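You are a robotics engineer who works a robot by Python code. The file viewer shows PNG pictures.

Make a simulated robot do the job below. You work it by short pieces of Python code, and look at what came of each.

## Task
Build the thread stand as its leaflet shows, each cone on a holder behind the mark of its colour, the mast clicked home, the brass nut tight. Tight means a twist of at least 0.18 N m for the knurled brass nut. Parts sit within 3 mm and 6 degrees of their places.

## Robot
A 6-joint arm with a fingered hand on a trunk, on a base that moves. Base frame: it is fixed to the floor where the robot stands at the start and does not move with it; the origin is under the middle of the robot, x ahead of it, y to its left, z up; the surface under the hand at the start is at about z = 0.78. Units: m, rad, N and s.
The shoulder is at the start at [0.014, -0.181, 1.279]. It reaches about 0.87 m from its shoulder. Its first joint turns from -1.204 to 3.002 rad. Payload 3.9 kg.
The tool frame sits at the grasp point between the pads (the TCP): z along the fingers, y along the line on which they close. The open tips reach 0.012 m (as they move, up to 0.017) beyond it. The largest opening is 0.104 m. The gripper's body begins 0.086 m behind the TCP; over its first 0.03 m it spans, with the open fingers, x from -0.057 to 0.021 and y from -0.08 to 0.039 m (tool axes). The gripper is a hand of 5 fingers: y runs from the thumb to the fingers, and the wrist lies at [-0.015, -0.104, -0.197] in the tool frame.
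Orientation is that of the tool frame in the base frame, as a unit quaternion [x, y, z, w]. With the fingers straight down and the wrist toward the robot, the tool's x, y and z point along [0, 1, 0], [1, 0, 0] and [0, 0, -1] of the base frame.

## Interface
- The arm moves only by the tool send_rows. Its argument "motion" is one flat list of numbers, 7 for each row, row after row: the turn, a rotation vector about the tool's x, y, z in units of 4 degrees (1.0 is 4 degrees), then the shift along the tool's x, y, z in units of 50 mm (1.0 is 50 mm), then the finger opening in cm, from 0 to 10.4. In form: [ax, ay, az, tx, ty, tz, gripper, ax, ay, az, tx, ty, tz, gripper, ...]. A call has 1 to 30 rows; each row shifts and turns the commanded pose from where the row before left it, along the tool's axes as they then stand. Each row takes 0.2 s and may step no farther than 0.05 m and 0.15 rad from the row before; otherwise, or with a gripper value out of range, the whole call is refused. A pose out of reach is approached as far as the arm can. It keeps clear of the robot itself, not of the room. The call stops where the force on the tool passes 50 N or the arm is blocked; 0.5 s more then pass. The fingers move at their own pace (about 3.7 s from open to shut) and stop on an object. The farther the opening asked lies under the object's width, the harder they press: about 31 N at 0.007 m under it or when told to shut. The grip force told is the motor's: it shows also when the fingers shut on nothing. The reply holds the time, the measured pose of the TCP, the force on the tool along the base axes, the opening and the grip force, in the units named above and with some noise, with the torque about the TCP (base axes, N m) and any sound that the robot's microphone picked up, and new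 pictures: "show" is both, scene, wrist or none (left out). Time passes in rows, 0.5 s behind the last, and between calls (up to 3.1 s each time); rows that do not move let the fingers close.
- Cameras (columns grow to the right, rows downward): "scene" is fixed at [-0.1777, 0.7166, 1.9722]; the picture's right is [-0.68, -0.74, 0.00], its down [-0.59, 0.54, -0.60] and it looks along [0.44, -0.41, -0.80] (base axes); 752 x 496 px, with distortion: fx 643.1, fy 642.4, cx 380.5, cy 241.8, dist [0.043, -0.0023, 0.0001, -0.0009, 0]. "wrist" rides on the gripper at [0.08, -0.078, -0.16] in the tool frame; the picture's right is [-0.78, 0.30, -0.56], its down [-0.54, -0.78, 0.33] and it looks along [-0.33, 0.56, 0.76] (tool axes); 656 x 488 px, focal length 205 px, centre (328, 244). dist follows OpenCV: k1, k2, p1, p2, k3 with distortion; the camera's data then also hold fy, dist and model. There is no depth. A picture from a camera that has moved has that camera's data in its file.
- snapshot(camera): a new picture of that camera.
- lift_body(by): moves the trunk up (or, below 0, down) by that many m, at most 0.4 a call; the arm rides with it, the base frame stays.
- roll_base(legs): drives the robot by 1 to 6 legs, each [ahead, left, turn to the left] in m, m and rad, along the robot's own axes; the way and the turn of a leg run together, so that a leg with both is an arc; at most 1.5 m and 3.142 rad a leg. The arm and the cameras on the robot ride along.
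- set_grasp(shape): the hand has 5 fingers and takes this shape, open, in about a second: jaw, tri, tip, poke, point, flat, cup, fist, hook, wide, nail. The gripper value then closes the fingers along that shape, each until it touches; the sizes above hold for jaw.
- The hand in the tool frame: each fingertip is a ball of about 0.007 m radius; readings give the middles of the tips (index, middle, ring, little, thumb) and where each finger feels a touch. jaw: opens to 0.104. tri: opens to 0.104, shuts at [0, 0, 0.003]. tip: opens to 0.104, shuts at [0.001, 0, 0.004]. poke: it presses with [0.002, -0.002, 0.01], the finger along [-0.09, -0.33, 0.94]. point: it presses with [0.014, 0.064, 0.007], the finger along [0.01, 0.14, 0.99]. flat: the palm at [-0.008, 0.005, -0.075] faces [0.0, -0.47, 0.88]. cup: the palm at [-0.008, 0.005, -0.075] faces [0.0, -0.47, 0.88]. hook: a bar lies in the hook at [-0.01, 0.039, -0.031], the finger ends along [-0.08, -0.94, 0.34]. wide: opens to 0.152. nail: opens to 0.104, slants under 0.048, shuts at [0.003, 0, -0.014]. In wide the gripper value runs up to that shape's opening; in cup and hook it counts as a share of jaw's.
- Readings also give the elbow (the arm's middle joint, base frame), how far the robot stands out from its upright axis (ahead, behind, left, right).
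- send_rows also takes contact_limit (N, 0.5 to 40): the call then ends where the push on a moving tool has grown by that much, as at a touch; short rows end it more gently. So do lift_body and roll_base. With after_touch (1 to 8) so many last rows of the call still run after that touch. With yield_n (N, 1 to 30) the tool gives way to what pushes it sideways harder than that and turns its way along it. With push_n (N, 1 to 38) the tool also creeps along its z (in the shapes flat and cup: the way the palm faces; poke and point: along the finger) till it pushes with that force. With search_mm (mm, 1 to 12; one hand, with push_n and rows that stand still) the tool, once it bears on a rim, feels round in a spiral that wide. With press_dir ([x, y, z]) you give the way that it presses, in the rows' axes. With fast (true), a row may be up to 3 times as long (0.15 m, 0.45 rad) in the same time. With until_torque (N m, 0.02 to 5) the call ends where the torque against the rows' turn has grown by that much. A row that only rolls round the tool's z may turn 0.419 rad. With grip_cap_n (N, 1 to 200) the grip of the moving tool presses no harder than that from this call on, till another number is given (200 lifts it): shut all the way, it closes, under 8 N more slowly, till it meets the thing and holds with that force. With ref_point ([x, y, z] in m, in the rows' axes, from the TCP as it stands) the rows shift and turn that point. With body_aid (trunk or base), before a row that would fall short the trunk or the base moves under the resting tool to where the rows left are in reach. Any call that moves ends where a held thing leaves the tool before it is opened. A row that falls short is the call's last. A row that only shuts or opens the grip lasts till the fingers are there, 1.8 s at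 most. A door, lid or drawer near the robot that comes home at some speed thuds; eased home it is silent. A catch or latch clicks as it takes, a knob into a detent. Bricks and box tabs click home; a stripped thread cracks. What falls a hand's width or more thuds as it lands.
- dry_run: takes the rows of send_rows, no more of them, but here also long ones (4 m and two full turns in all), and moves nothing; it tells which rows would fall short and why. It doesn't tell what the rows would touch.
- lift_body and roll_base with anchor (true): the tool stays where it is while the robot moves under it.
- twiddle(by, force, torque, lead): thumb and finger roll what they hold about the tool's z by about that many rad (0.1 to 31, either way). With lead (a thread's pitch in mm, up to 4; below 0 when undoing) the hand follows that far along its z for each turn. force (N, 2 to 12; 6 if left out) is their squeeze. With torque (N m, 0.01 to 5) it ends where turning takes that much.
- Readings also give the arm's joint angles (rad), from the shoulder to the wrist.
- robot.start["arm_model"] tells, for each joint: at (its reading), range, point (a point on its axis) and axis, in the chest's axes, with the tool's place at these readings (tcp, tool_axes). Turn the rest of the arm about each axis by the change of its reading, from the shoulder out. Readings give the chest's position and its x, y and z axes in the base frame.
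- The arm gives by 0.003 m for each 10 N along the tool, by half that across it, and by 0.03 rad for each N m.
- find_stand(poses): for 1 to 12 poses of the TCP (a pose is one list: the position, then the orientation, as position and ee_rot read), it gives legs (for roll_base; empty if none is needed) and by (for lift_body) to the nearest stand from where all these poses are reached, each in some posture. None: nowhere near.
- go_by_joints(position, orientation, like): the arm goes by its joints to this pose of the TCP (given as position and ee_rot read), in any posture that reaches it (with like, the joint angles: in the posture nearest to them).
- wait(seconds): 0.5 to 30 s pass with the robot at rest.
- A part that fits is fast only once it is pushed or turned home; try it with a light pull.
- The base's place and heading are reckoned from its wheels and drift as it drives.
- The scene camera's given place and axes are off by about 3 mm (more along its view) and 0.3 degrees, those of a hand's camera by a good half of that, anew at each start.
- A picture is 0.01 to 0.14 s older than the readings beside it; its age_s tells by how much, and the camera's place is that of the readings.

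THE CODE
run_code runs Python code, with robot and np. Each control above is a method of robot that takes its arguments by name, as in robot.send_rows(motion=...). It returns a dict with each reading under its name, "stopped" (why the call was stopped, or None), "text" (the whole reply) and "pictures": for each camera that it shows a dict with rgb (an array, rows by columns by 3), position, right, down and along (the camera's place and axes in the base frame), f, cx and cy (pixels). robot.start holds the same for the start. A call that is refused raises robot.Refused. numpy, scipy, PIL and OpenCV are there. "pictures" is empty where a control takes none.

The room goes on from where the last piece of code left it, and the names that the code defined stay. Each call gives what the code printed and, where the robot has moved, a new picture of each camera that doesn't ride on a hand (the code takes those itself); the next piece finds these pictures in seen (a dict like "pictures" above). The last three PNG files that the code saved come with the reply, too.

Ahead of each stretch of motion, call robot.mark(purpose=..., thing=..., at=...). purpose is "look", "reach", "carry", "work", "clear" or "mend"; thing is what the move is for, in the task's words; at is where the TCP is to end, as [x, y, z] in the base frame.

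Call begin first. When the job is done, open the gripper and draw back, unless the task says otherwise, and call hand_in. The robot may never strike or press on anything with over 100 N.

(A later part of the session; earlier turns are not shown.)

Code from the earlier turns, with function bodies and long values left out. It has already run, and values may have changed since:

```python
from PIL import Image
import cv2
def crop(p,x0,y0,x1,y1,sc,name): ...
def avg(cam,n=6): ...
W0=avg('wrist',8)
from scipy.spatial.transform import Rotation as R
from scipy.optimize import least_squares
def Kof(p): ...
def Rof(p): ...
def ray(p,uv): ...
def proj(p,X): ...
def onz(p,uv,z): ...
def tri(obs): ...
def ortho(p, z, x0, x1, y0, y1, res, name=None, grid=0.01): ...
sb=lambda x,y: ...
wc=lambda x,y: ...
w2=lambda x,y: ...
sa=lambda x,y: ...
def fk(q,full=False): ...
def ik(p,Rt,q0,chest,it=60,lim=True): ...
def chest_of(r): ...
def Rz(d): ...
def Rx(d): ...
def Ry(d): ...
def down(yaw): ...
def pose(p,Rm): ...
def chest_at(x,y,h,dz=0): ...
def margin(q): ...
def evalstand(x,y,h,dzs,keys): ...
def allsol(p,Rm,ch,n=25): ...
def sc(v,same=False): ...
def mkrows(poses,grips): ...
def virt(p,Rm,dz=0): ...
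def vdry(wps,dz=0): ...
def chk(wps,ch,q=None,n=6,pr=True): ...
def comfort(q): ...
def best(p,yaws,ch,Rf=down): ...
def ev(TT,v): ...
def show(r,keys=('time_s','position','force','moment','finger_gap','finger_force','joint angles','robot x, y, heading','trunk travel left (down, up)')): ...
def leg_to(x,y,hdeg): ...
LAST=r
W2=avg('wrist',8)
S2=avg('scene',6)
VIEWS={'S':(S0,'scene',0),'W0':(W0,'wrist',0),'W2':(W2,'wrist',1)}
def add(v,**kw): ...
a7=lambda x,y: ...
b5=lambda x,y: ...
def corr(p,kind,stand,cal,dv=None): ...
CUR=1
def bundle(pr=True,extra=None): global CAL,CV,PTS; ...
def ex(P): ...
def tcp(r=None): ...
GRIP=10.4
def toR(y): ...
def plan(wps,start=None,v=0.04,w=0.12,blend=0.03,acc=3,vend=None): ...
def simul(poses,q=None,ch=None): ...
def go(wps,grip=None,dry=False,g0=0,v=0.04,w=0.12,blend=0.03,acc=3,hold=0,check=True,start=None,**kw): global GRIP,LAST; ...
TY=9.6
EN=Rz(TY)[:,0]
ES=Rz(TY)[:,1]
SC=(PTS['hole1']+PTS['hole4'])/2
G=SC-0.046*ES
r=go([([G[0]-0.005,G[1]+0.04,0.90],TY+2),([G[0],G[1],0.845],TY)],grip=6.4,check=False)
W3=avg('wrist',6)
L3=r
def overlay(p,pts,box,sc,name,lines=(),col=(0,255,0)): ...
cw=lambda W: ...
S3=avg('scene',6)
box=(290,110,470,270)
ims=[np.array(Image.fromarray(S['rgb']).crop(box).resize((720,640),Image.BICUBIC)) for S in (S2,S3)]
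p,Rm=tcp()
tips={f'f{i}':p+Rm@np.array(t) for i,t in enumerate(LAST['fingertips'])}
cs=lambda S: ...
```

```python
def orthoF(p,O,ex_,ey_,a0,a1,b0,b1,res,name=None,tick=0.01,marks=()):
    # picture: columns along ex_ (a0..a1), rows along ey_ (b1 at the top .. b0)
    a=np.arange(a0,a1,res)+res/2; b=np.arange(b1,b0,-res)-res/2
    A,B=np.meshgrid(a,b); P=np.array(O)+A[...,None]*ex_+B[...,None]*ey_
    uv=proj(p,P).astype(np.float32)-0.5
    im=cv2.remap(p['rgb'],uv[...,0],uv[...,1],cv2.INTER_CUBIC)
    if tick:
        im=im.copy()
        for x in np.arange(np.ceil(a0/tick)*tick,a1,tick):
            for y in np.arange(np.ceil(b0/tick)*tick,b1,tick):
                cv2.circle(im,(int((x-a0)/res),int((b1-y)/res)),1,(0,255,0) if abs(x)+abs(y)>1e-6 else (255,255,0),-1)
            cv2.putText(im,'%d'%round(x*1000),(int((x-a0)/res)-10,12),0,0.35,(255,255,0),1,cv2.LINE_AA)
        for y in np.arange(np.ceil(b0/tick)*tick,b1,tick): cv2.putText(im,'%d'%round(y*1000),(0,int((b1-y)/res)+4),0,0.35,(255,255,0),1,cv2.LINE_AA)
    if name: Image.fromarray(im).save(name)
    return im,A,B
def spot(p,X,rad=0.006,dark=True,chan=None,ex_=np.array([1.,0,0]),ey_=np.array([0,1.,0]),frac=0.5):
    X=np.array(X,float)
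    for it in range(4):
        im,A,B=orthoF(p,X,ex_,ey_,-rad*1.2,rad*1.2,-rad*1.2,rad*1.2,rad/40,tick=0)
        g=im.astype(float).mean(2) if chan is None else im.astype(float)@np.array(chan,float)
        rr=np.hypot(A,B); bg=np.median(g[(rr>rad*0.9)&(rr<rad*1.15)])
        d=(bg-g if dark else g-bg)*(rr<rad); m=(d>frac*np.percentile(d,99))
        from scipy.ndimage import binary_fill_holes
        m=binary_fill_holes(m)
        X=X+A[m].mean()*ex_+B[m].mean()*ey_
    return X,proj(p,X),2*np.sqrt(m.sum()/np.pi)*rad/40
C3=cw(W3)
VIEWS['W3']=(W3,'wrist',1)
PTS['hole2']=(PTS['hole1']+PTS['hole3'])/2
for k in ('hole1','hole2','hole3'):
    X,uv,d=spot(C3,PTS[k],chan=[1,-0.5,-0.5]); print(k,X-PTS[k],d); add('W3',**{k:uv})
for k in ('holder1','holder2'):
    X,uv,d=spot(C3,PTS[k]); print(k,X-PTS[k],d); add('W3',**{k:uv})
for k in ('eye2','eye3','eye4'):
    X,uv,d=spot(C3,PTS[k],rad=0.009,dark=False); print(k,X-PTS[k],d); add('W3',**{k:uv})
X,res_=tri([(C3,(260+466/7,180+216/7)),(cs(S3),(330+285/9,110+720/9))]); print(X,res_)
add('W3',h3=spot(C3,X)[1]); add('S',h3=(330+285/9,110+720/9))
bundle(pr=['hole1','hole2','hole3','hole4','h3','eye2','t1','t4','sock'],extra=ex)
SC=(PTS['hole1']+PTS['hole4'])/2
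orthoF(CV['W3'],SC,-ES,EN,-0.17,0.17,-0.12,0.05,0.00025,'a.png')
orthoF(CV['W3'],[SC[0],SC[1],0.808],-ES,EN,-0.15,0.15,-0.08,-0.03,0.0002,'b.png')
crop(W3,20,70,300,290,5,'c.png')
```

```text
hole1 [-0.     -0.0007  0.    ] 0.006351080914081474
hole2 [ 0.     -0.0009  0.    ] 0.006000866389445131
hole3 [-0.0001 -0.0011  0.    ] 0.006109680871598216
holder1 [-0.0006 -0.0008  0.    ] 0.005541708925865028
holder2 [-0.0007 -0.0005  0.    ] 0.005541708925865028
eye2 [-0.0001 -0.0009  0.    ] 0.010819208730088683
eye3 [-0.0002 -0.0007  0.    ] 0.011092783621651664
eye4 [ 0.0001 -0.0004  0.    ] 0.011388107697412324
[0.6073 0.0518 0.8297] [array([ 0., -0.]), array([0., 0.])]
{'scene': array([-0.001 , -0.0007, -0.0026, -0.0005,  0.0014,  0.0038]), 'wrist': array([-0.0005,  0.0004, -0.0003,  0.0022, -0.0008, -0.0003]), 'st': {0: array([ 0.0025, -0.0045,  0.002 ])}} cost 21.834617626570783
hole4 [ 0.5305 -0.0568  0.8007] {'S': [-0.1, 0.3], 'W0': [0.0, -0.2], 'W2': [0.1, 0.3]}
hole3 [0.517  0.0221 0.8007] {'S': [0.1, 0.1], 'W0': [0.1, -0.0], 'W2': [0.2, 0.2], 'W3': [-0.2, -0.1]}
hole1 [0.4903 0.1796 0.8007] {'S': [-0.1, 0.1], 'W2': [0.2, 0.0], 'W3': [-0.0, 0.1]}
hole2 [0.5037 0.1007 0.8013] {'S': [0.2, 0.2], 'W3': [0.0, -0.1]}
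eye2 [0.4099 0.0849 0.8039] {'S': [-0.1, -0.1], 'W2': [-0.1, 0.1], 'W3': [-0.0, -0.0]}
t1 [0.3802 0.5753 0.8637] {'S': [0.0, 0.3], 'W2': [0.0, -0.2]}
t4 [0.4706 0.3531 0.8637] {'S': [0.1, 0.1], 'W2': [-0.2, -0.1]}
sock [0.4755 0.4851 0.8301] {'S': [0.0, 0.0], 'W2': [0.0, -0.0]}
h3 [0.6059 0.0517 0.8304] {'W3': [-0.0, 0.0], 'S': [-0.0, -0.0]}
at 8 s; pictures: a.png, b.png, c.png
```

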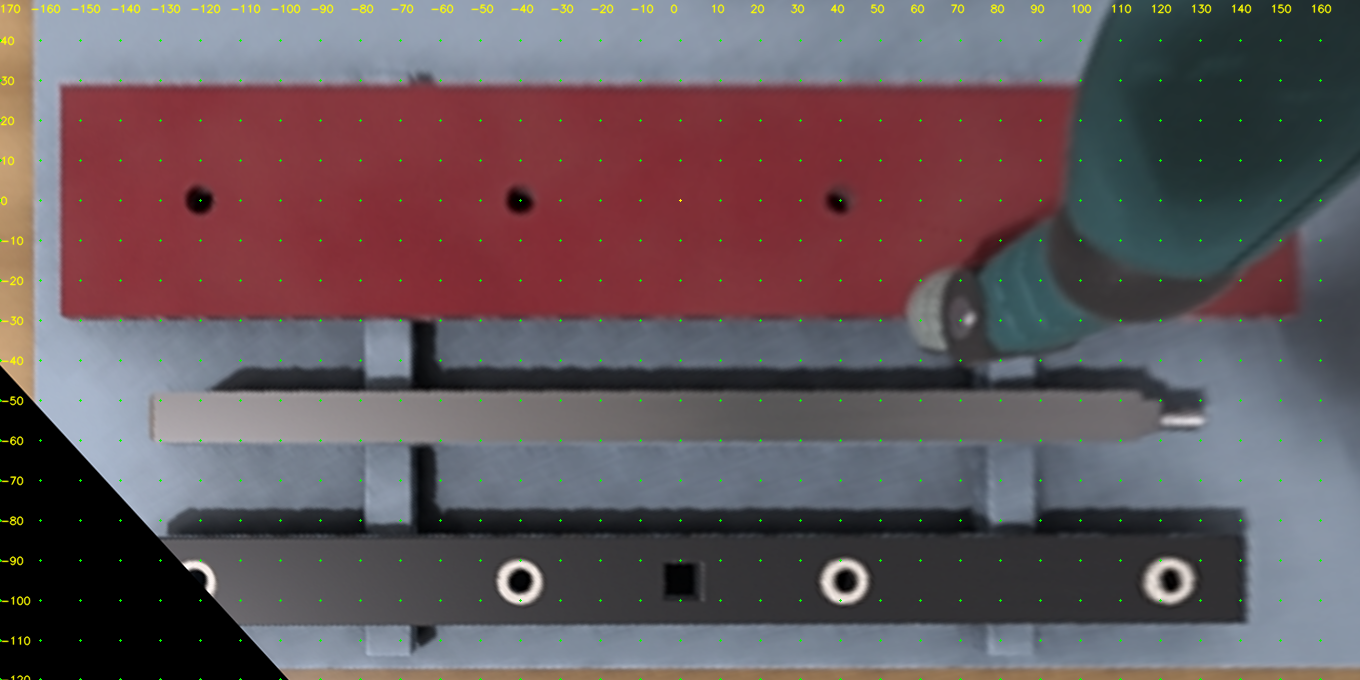

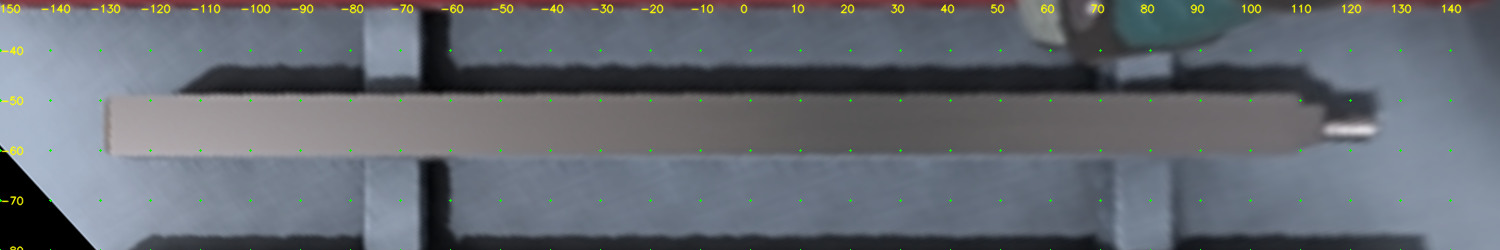

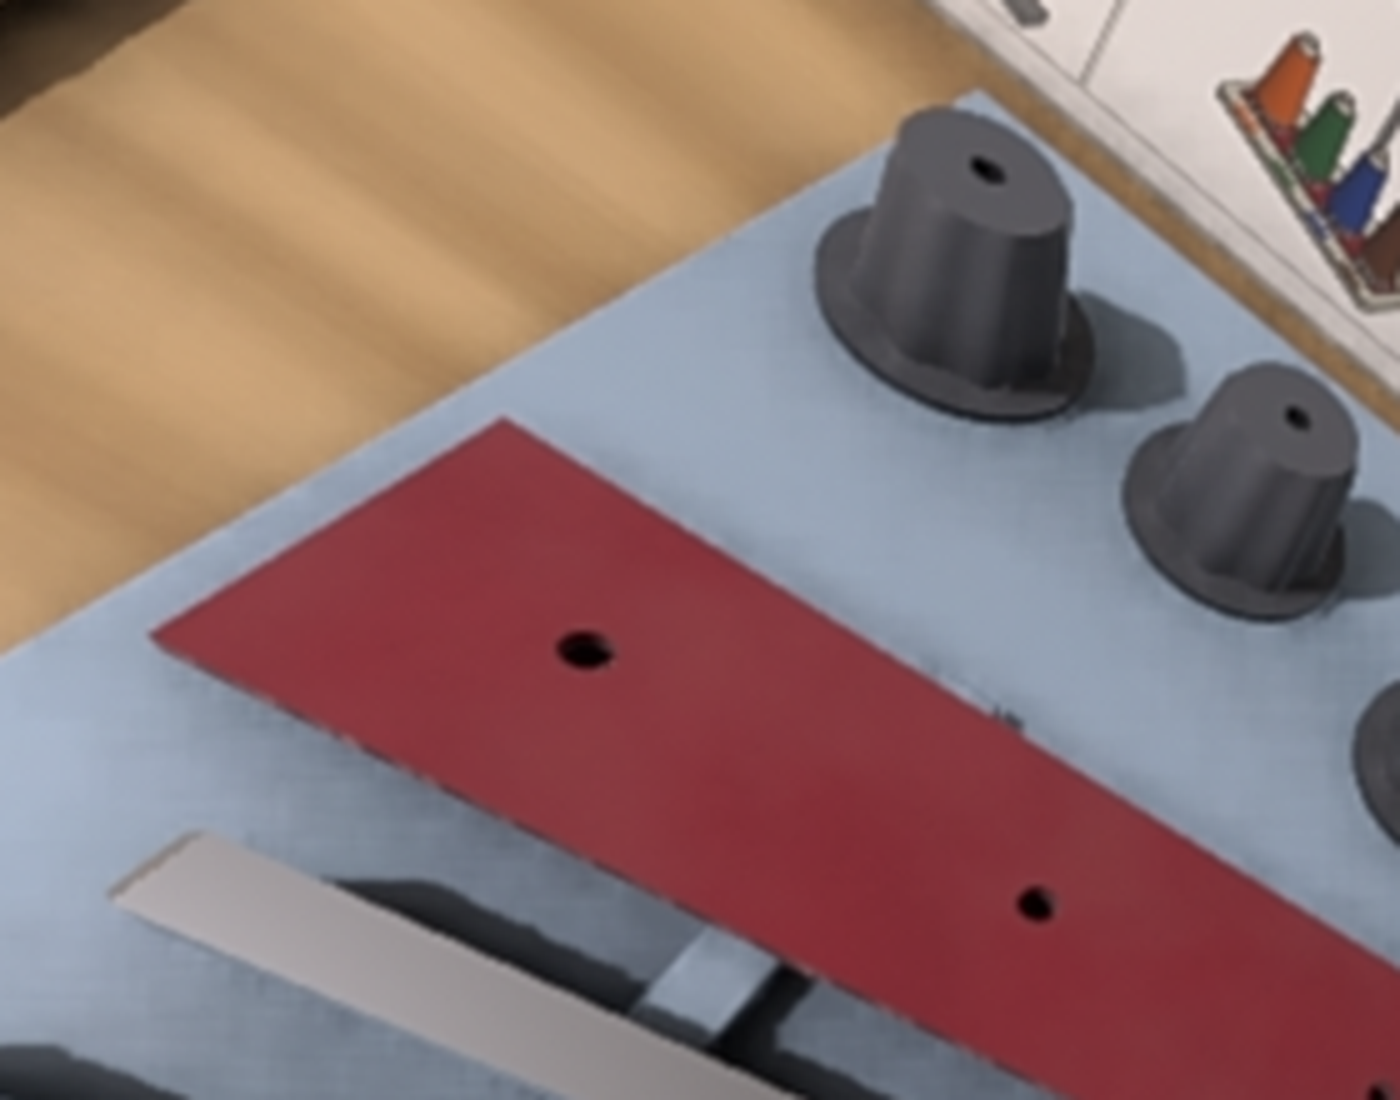

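```python
RTC_S=[tcp(r_)[1].T@Rof(W) for r_,W in ((robot.start,W0),(L3,W3))]+[np.array([-0.7752,0.2968,-0.5577,-0.5353,-0.7773,0.3305,-0.3354,0.5547,0.7614]).reshape(3,3).T]
RTC=R.from_matrix(RTC_S).mean().as_matrix(); CT=np.array([0.0792,-0.0775,-0.1588])
def tool_of(W):
    Rt=Rof(W)@RTC.T; return np.array(W['position'])-Rt@CT,Rt
def read(r): return np.array(r['position'],float),R.from_quat(r['ee_rot']).as_matrix()
def tcp(r=None):
    if r is not None: return read(r)
    return tool_of(robot.snapshot(camera='wrist')['pictures']['wrist'])
def grip(g,n=1,**kw):
    global LAST,GRIP
    r=robot.send_rows(motion=[0,0,0,0,0,0,g]*n,**kw); LAST=r; GRIP=g; show(r); print('  tips',r['fingertips']); return r
print(tcp()[0])
G=SC-0.038*ES+0.0017*EN
robot.mark(purpose='reach',thing='red strip',at=[float(G[0]),float(G[1]),0.802])
r=go([([G[0],G[1],0.828],TY),([G[0],G[1],0.802],TY)],v=0.005,blend=0.008,acc=1,contact_limit=5)
W4=avg('wrist',4)
if not r['stopped']:
    grip(4.5,3,grip_cap_n=14)
W5=avg('wrist',4)
overlay(cw(W4),{},(200,200,420,380),5,'a.png')
orthoF(cw(W5),SC,-ES,EN,-0.17,0.17,-0.12,0.05,0.00025,'b.png');
```

```text
[0.5206 0.0169 0.8478]
rows 11 err 0.0001 min [-0.13  0.68  0.    1.29  0.43 -0.78  0.45] max [-0.04  0.81  0.    1.46  0.49 -0.71  0.56] dq 0.02 end [-0.04  0.68  0.    1.29  0.43 -0.71  0.45]
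stopped: None {'time_s': 11.2, 'position': [0.5158, 0.0217, 0.8005], 'force': [0.3, 0.2, -0.4], 'moment': [-0.03, 0.02, -0.04], 'finger_gap': 0.0638, 'finger_force': 0.1, 'joint angles': [-0.065, 0.689, 0.0, 1.316, 0.422, -0.71, 0.482], 'robot x, y, heading': [-0.1392, 0.2287, 0.648], 'trunk travel left (down, up)': [-0.442, 0.015]}
  extra: {'touch': [None, None, None, None, [-0.0001, -0.0516, -0.0084]], "joints allow a turn about the tool's z of": [1.745, -1.047]}
  off target mm [-1.9 -1.1 -0.6] deg [ 0.2  -0.07 -0.23]
stopped: None {'time_s': 12.5, 'position': [0.5159, 0.0216, 0.8007], 'force': [-0.3, -0.1, 0.5], 'moment': [0.02, -0.01, -0.02], 'finger_gap': 0.0513, 'finger_force': 13.8, 'joint angles': [-0.066, 0.689, 0.0, 1.318, 0.422, -0.71, 0.483], 'robot x, y, heading': [-0.1392, 0.2287, 0.648], 'trunk travel left (down, up)': [-0.442, 0.015]}
  extra: {'mean force': [0.11, -0.14, 0.26], 'touch': [[0.0062, 0.0292, 0.0045], [-0.0106, 0.0278, 0.004], [-0.0273, 0.0269, -0.0006], None, [0.0012, -0.0291, 0.0032]], "joints allow a turn about the tool's z of": [1.745, -1.047]}
  tips [[0.0063, 0.0331, 0.004], [-0.0113, 0.0324, 0.0043], [-0.028, 0.0329, -0.0004], [-0.0431, 0.0284, -0.012], [0.0014, -0.035, 0.0037]]
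at 13 s; pictures: scene, a.png, b.png
```

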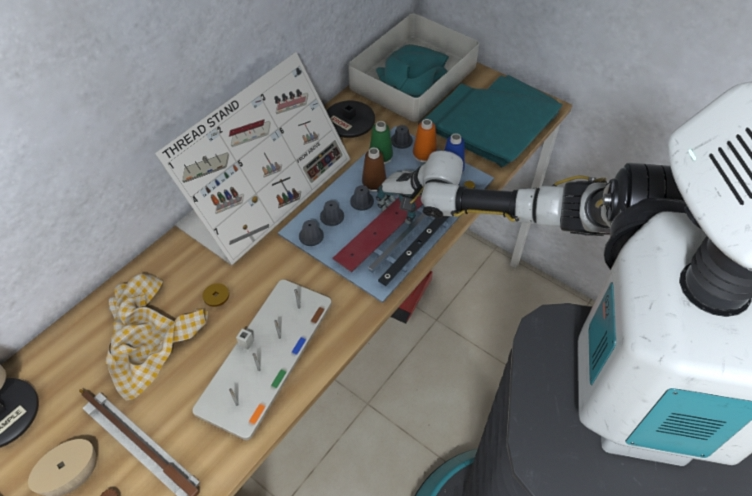

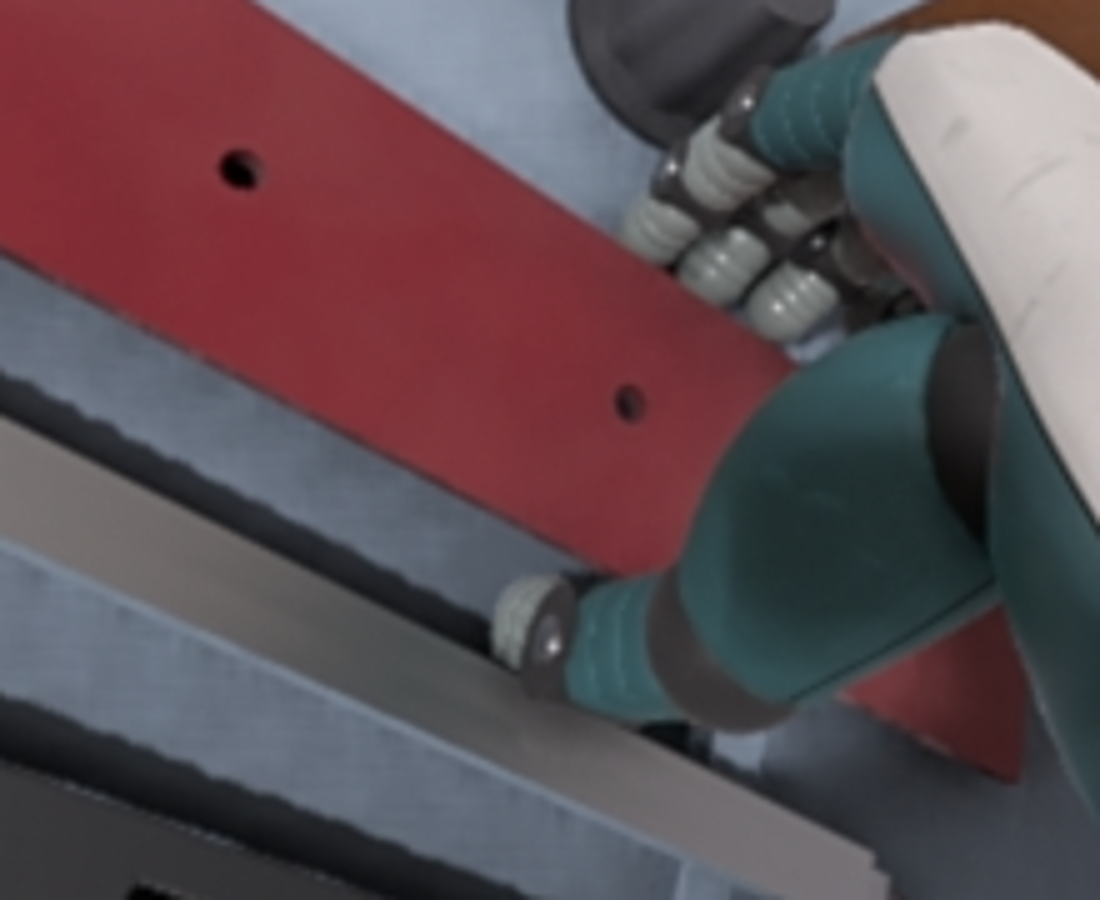

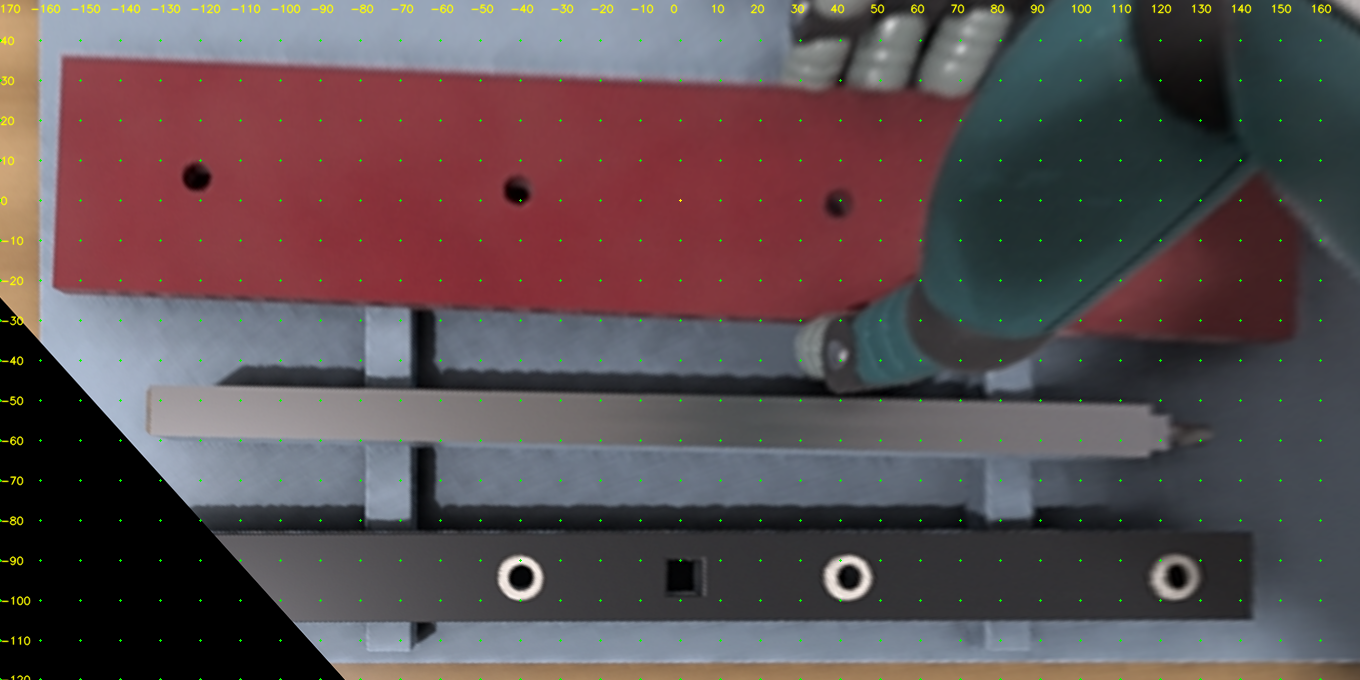

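```python
d=PTS['t1']-PTS['t4']; BY=np.degrees(np.arctan2(-d[0],d[1])); BN=Rz(BY)[:,0]; BS=Rz(BY)[:,1]; print(BY)
p,Rm=tcp()
H=PTS['t3']+0.021*BN-0.005*BS; H[2]=0.92
robot.mark(purpose='carry',thing='red strip',at=[float(PTS['t3'][0]),float(PTS['t3'][1]),0.808])
r=go([([p[0],p[1]+0.002,0.845],TY),([0.505,0.11,0.905],TY+4),(H,BY+2.3)],v=0.028,w=0.08,blend=0.03,hold=1)
W6=avg('wrist',8); S6=avg('scene',4)
overlay(cw(W6),{k:PTS[k] for k in PTS if k[0] in 'tbms' and len(k)<=4},(0,60,440,400),3,'a.png')
```

```text
22.135764094513764
rows 20 err 0.0001 min [-0.11 -0.12  0.    1.3  -0.27 -1.26  0.26] max [ 0.51  0.78  0.    1.69  0.45 -0.71  0.58] dq 0.09 end [ 0.51 -0.12  0.    1.3  -0.27 -1.18  0.27]
stopped: None {'time_s': 16.9, 'position': [0.4636, 0.4322, 0.9169], 'force': [-0.1, 0.1, -0.7], 'moment': [-0.01, -0.03, -0.01], 'finger_gap': 0.051, 'finger_force': 14.3, 'joint angles': [0.508, -0.124, 0.0, 1.288, -0.279, -1.18, 0.267], 'robot x, y, heading': [-0.1392, 0.2287, 0.648], 'trunk travel left (down, up)': [-0.442, 0.015]}
  extra: {'touch': [[0.0064, 0.028, 0.0035], [-0.0104, 0.0271, 0.0044], [-0.0277, 0.0279, 0.0004], None, [-0.0004, -0.0303, 0.0035]], "joints allow a turn about the tool's z of": [1.396, -1.571]}
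  off target mm [ 1.5  1.8 -2.7] deg [-0.52  0.23  0.18]
at 17 s; pictures: scene, a.png
```

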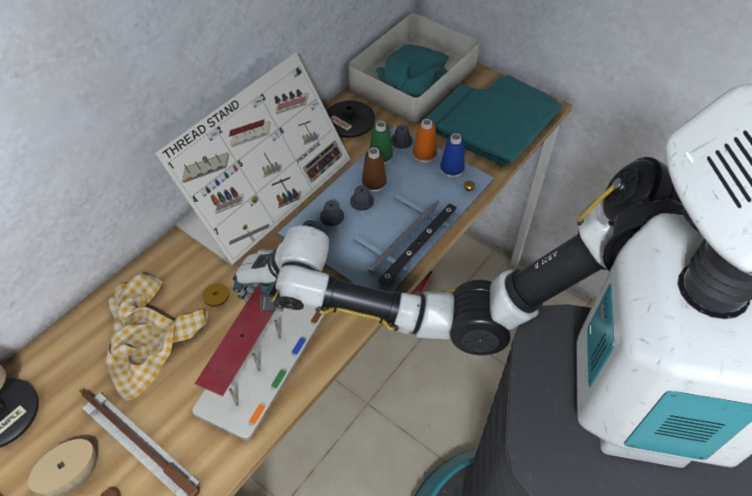

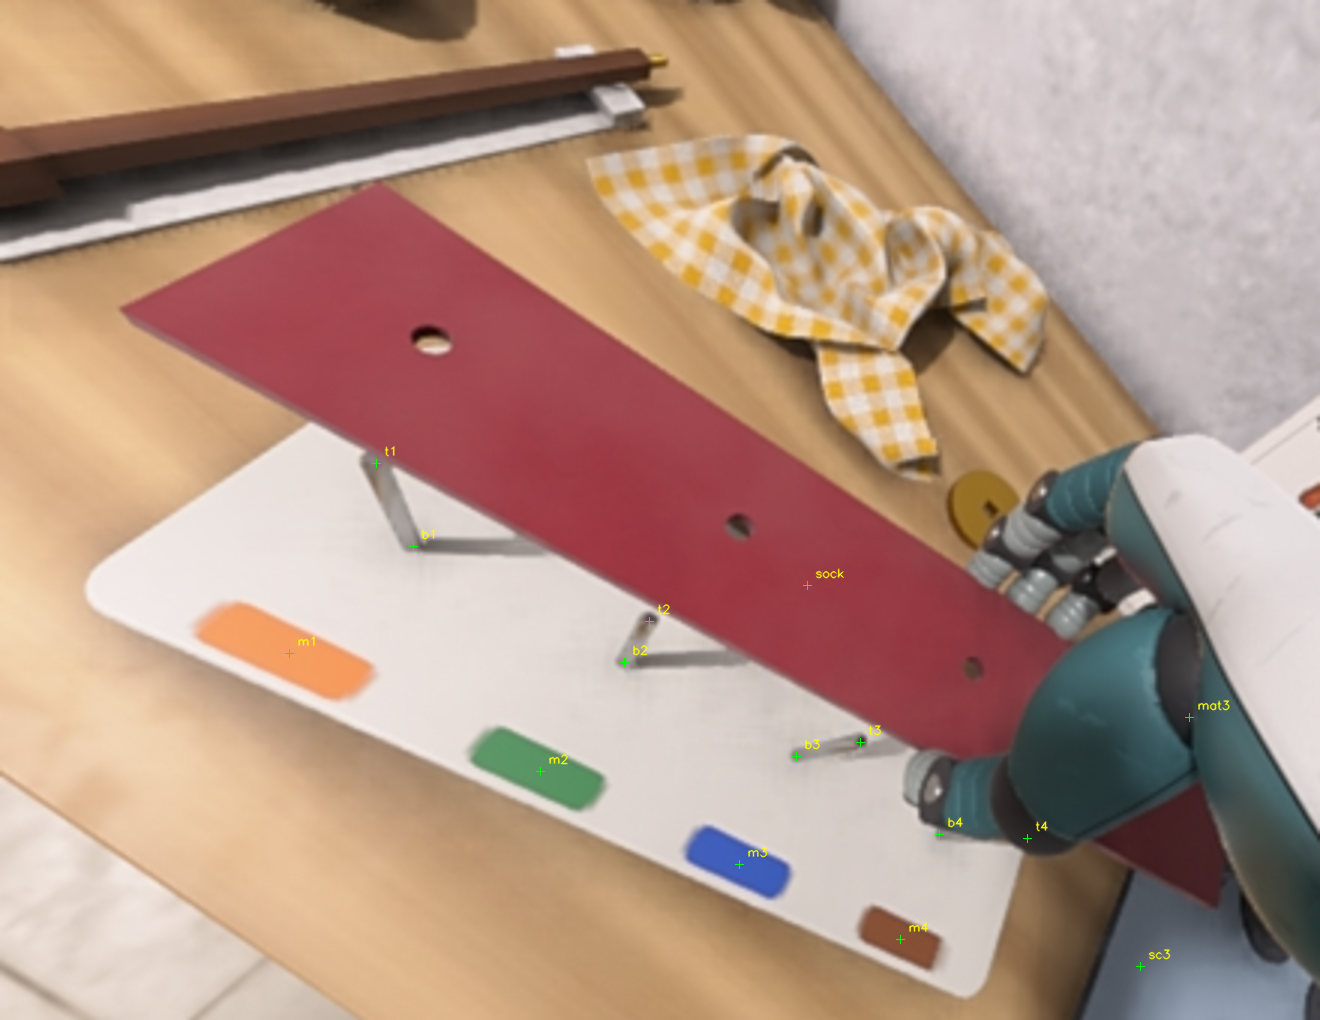

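```python
from scipy.ndimage import map_coordinates, gaussian_filter1d
def edge_search(p,X,Tn,rng=4,lum=False):
    uv=proj(p,X); t=proj(p,X+1e-4*Tn)-uv; t/=np.linalg.norm(t,axis=1)[:,None]+1e-12; n=np.c_[-t[:,1],t[:,0]]
    s=np.arange(-rng-2,rng+2.01,0.1); img=p['rgb'].astype(float)
    pr=0
    for o in (-1,-0.5,0,0.5,1):
        q=uv[:,None,:]+s[None,:,None]*n[:,None,:]+o*t[:,None,:]-0.5
        pr=pr+np.stack([map_coordinates(img[...,c],[q[...,1],q[...,0]],order=1,mode='nearest') for c in range(3)],-1)/5
    g=gaussian_filter1d(pr,6,axis=1,order=1)*10
    g=np.abs(g@[0.3,0.59,0.11])*1.7 if lum else np.linalg.norm(g,axis=2)
    g[:,np.abs(s)>rng]=0
    i=g.argmax(1); st=g.max(1)
    ok=(np.abs(s[i])<rng-0.15)&(uv[:,0]>3)&(uv[:,1]>3)&(uv[:,0]<img.shape[1]-3)&(uv[:,1]<img.shape[0]-3)
    return uv+s[i][:,None]*n,n,st*ok
def fit_edges(model,x0,cams,prior=None,rngs=(5,3,2,1.5),thr=8,lum=False,pts=None):
    # model(x,cam) -> (points, tangents)
    x=np.array(x0,float)
    for rg in rngs:
        E=[edge_search(c,*model(x,c),rng=rg,lum=lum) for c in cams]
        def f(y):
            r=[(((proj(c,model(y,c)[0])-e)*n).sum(1)*(s>thr)) for c,(e,n,s) in zip(cams,E)]
            if prior is not None: r.append((y-np.array(x0))/prior*0.3)
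            if pts: r.append(pts(y))
            return np.concatenate(r)
        s=least_squares(f,x,loss='cauchy',f_scale=0.4,x_scale=0.001); x=s.x
    r=f(x); print('fit: n',int((r!=0).sum()),'med px %.2f'%np.median(np.abs(r[r!=0])))
    return x
def seg(a,b,n):
    a=np.array(a,float);b=np.array(b,float); t=np.linspace(0,1,n)[:,None]
    return a+t*(b-a),np.tile((b-a)/np.linalg.norm(b-a),(n,1))
def cat(L): return np.vstack([l[0] for l in L]),np.vstack([l[1] for l in L])
def xf(x,M,R0=np.eye(3)):
    Rm=R.from_rotvec(x[3:6]).as_matrix()@R0; return M[0]@Rm.T+x[:3],M[1]@Rm.T
def dots(p,X,box,sc,name,col=(0,255,0)):
    x0,y0,x1,y1=box
    im=np.array(Image.fromarray(p['rgb']).crop(box).resize((int((x1-x0)*sc),int((y1-y0)*sc)),Image.BICUBIC))
    for u in (proj(p,X)-[x0,y0])*sc-0.5:
        if abs(u).max()<5000: cv2.circle(im,(int(u[0]*16),int(u[1]*16)),20,col,-1,cv2.LINE_AA,4)
    if name: Image.fromarray(im).save(name)
    return im
def circ(c,r,n=24,a0=0,a1=360):
    a=np.radians(np.linspace(a0,a1,n,endpoint=False)); return np.array(c)+r*np.c_[np.cos(a),np.sin(a),0*a],np.c_[-np.sin(a),np.cos(a),0*a]
# strip frame: x across (away), y along (left), z up, origin at the top's middle
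def stripM(w=0.029,L=0.155,t=0.004):
    return cat([seg([w,-0.02,0],[w,L-.004,0],40),seg([-w,-0.025,-t],[-w,L-.004,-t],40),seg([-w+.003,L,0],[w-.003,L,0],20),seg([-w,-0.105,-t],[-w,-L+.005,-t],12),seg([-w+.003,-L,0],[-0.004,-L,0],10)])
x=fit_edges(lambda x,c:xf(np.r_[x[0],x[1],0.8007,0,0,x[2]],stripM(*x[3:5]),Rz(TY)),[SC[0],SC[1],0,0.029,0.155],[CV['W3']]); print('at rest',x,SC)
SW,SL=x[3:5]
C6=cw(W6); p,Rm=tool_of(W6)
x0=np.r_[p+0.039*BS+[0,0,-0.001],0,0,0]
mod=lambda x,c:xf(x,stripM(SW,SL),Rz(BY))
xs=fit_edges(mod,x0,[C6],rngs=(8,5,3,2)); print(xs[:3],np.degrees(Rz(BY).T@xs[3:]))
holes=xf(xs,cat([circ([0,y,0],0.0033,12) for y in (0.12,0.04,-0.04)]),Rz(BY))[0]
dots(C6,np.vstack([mod(xs,C6)[0],holes]),(20,100,420,380),3.5,'a.png')
crop(W6,100,190,320,330,7,'b.png')
full=xf(xs,cat([seg([SW,-SL,0],[SW,SL,0],30),seg([-SW,-SL,0],[-SW,SL,0],30),seg([-SW,SL,0],[SW,SL,0],8),circ([0,0.12,0],0,1),circ([0,0.04,0],0,1)]),Rz(BY))[0]
dots(cs(S6),full,(180,265,345,450),6,'c.png');
```

```text
fit: n 119 med px 0.10
at rest [0.5103 0.0615 0.0009 0.0289 0.1547] [0.5104 0.0614 0.8007]
fit: n 106 med px 0.12
[0.4435 0.4713 0.9195] [-1.9341  5.1189  1.5843]
at 17 s; pictures: a.png, b.png, c.png
```

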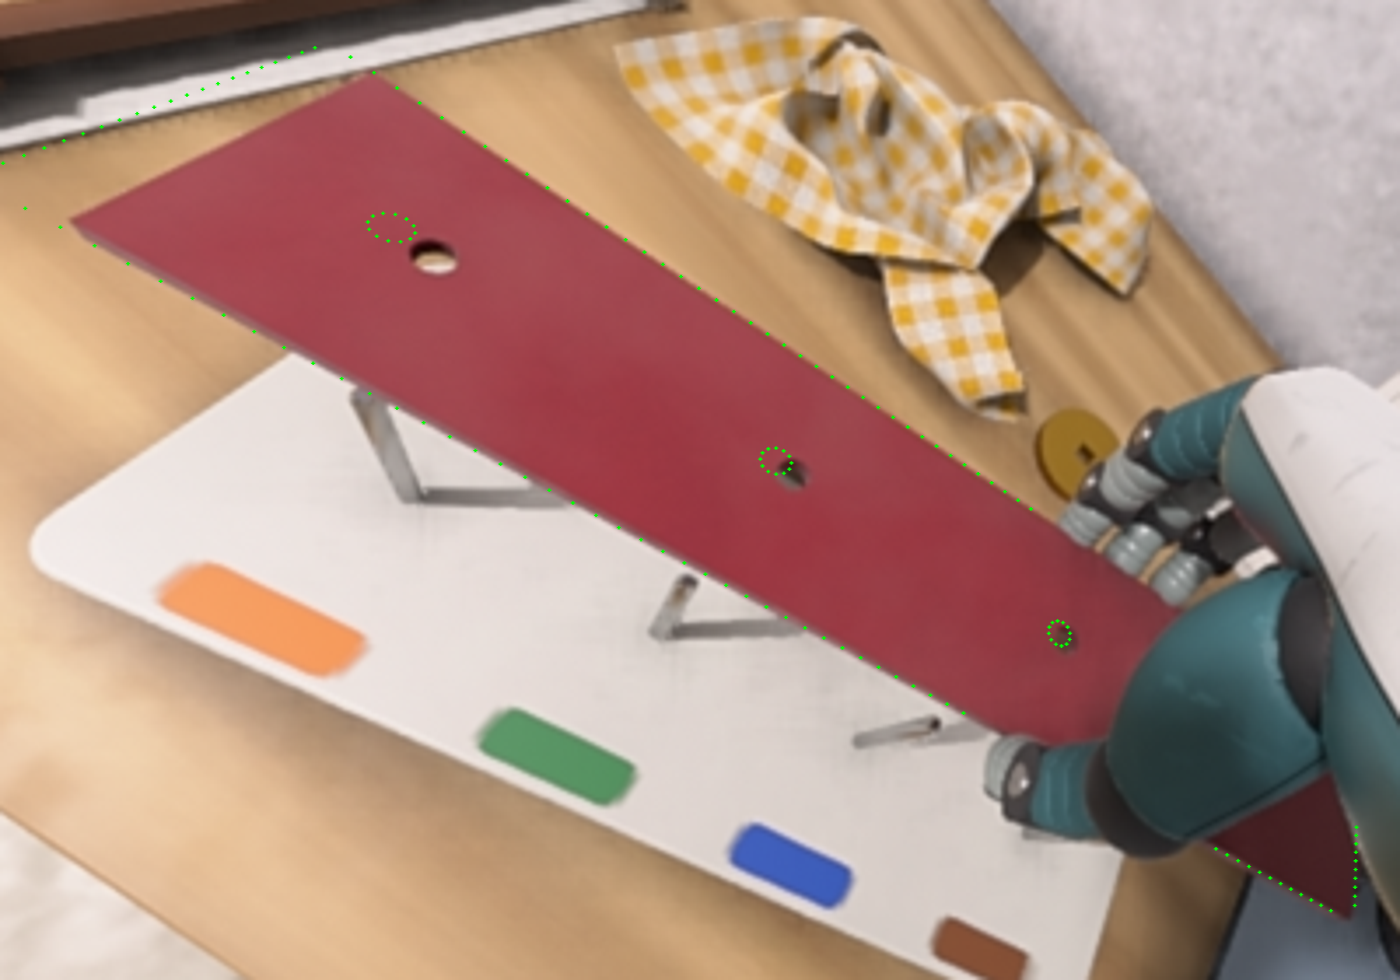

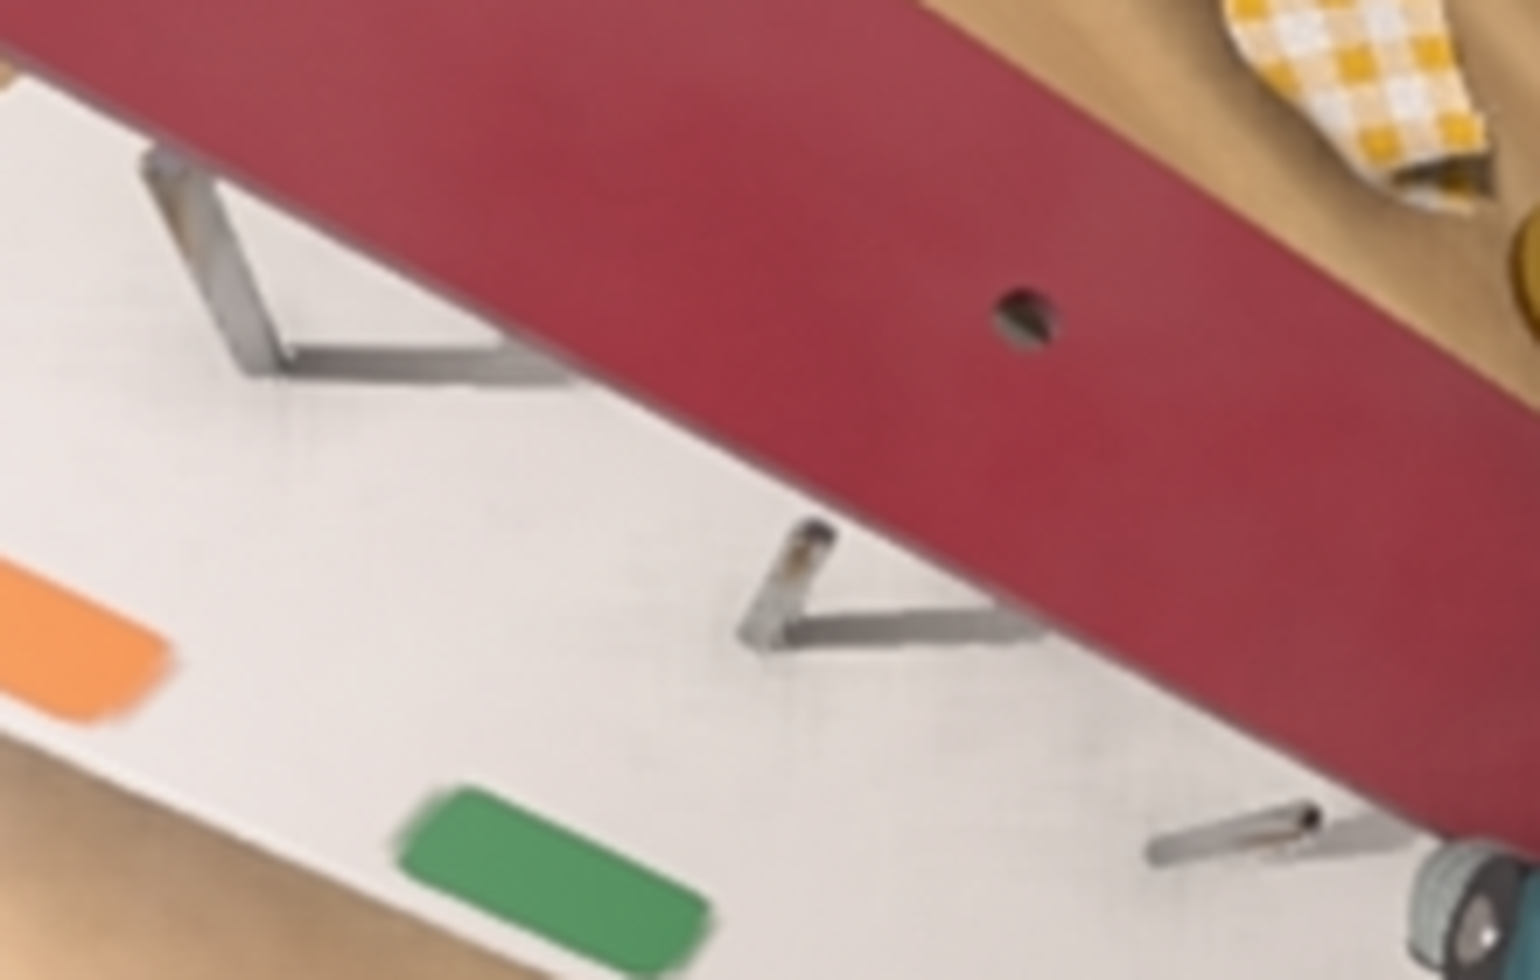

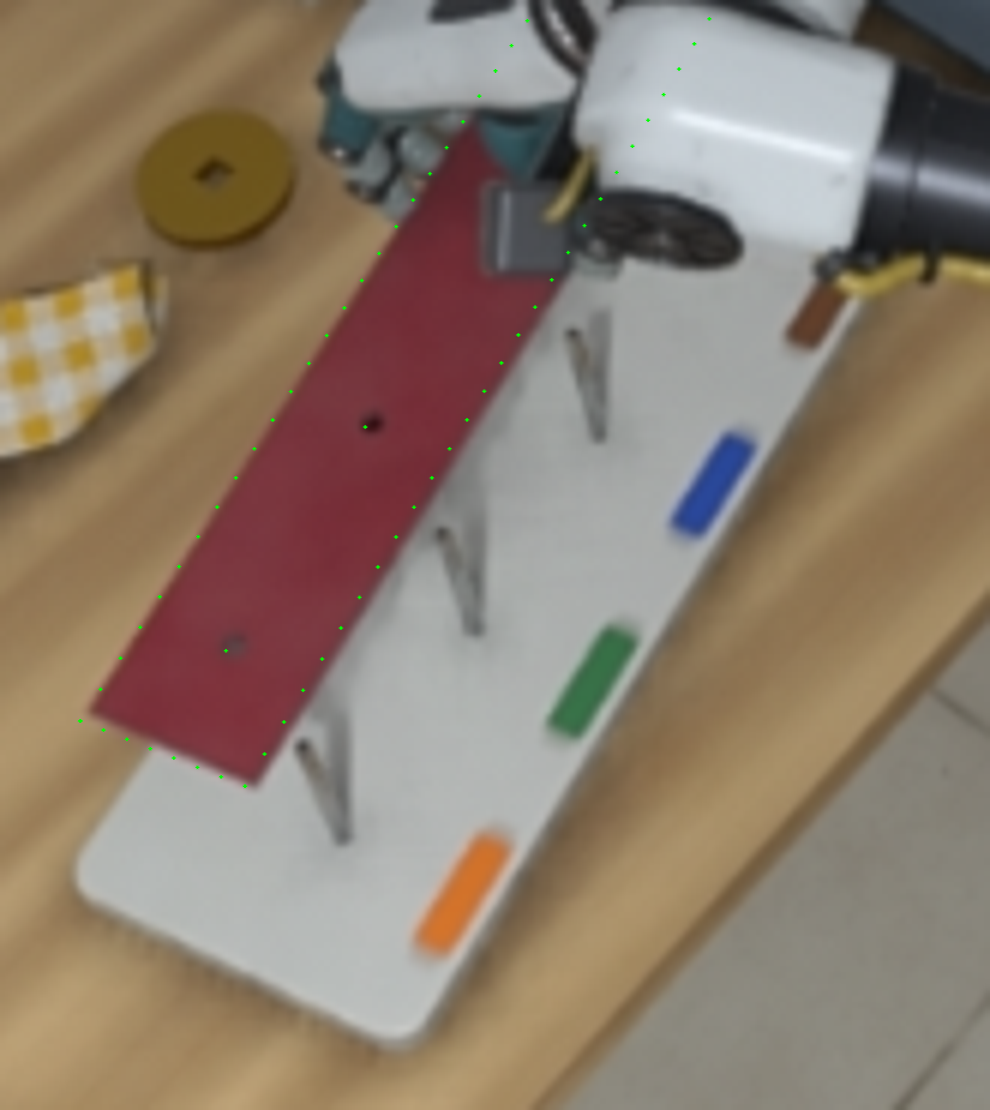

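```python
VIEWS['W6']=(W6,'wrist',1)
b7=lambda x,y:(100+x/7,190+y/7)
add('W6',t2=b7(816,535),t3=b7(1307,817),b2=b7(761,633),b3=b7(1158,853),b1=b7(263,362))
chans={'m1':[1,0,-1],'m2':[-1,1,0],'m3':[-1,0,1],'m4':[0,-.5,-.5]}
for v,c in (('W6',C6),('W2',CV['W2']),('S',CV['S'])):
    for k,chn in chans.items():
        X,uv,d=spot(c,PTS[k],rad=0.03,dark=False,chan=chn,ex_=BN*0.36,ey_=BS); print(v,k,((X-PTS[k])*1000).round(1)); add(v,**{k:uv})
bundle(pr=['t1','t2','t3','t4','b1','b2','b3','m1','m2','m3','m4','sock'],extra=ex)
C6=CV['W6']
a35=lambda x,y:(20+x/3.5,100+y/3.5)
mp=np.array([[0,.12,0],[0,.04,0],[0,-.04,0],[SW,SL,0],[-SW,SL,0]]); ip=np.array([a35(434,256),a35(791,473),a35(1066,639),a35(373,70),a35(68,220)])
pf=lambda x:(proj(C6,xf(x,(mp,mp),Rz(BY))[0])-ip).ravel()
s=least_squares(pf,x0,x_scale=0.001); print(s.x[:3],np.degrees(Rz(BY).T@s.x[3:]),s.fun.round(1))
xs=fit_edges(mod,s.x,[C6],rngs=(3,2),pts=pf); print(xs[:3],np.degrees(Rz(BY).T@xs[3:]),pf(xs).round(1))
xs2=fit_edges(mod,s.x,[C6],rngs=(3,2),pts=pf,lum=True); print(xs2[:3],np.degrees(Rz(BY).T@xs2[3:]),pf(xs2).round(1))
for i,uv in enumerate((sa(233,644),sa(372,423))):
    print(tri([(C6,ip[i]),(cs(S6),uv)]),xf(xs,(mp,mp),Rz(BY))[0][i])
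holes=xf(xs,cat([circ([0,y,0],0.0035,12) for y in (0.12,0.04,-0.04)]),Rz(BY))[0]
dots(C6,np.vstack([mod(xs,C6)[0],holes]),(20,100,420,380),3.5,'a.png');
```

```text
W6 m1 [0.2 0.5 0. ]
W6 m2 [0.3 0.4 0. ]
W6 m3 [0.5 0.3 0. ]
W6 m4 [0.5 0.2 0. ]
W2 m1 [ 0.2 -0.3  0. ]
W2 m2 [ 0.1 -0.2  0. ]
W2 m3 [ 0.1 -0.1  0. ]
W2 m4 [ 0.2 -0.5  0. ]
S m1 [-0.3  0.2  0. ]
S m2 [-0.3  0.2  0. ]
S m3 [-0.2  0.3  0. ]
S m4 [-0.2 -0.1  0. ]
{'scene': array([-0.0011, -0.0008, -0.003 , -0.0004,  0.0011,  0.0043]), 'wrist': array([-0.0008,  0.0004, -0.0005,  0.0027,  0.    ,  0.0006]), 'st': {0: array([ 0.0021, -0.0042,  0.0016])}} cost 24.32264298735531
t1 [0.3805 0.5759 0.8639] {'S': [0.0, 0.3], 'W2': [0.1, -0.2]}
t2 [0.4106 0.5018 0.8639] {'S': [0.0, -0.0], 'W2': [0.3, -0.2], 'W6': [-0.0, 0.1]}
t3 [0.4407 0.4277 0.8639] {'S': [-0.0, 0.1], 'W2': [0.1, -0.1], 'W6': [0.0, 0.3]}
t4 [0.4708 0.3536 0.8639] {'S': [0.1, 0.1], 'W2': [-0.1, -0.2]}
b1 [0.3804 0.576  0.7955] {'S': [-0.1, 0.0], 'W2': [0.1, 0.1], 'W6': [0.1, 0.1]}
b2 [0.4107 0.5018 0.7955] {'S': [0.0, -0.1], 'W2': [-0.1, 0.2], 'W6': [-0.3, -0.1]}
b3 [0.4407 0.4277 0.7955] {'S': [-0.0, -0.1], 'W2': [-0.4, 0.2], 'W6': [0.2, -0.2]}
sock [0.4758 0.4856 0.8304] {'S': [0.0, 0.0], 'W2': [0.0, -0.0]}
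m1 [0.3385 0.5592 0.7955] {'S': [-0.0, 0.0], 'W2': [-0.2, -0.0], 'W6': [0.1, 0.0]}
m2 [0.3686 0.4848 0.7955] {'S': [0.0, -0.0], 'W2': [-0.0, 0.0], 'W6': [0.0, -0.0]}
m3 [0.3988 0.4106 0.7955] {'S': [0.0, -0.1], 'W2': [0.0, 0.0], 'W6': [-0.1, -0.0]}
m4 [0.4289 0.3365 0.7955] {'S': [-0.0, -0.1], 'W2': [-0.0, -0.0], 'W6': [-0.0, 0.0]}
[0.4467 0.4681 0.9148] [-2.7582  0.157   1.1044] [-0.3 -0.4  0.4  0.1 -0.1  0.1 -0.2  0.2  0.2 -0. ]
fit: n 127 med px 0.08
[0.4467 0.4674 0.9152] [-2.6407  0.6316  1.2127] [-0.   0.1  1.1  0.6  0.5  0.6 -0.2  0.6 -0.3  0.3]
fit: n 124 med px 0.09
[0.4468 0.4674 0.9151] [-2.5935  0.6045  1.2324] [-0.   0.1  1.1  0.6  0.4  0.5 -0.2  0.6 -0.3  0.3]
(array([0.3994, 0.5779, 0.909 ]), [array([ 0., -0.]), array([0., 0.])]) [0.3992 0.5775 0.9097]
(array([0.4305, 0.505 , 0.9131]), [array([-0.1,  0.1]), array([-0., -0.])]) [0.4309 0.5041 0.9134]
at 17 s; pictures: a.png
```

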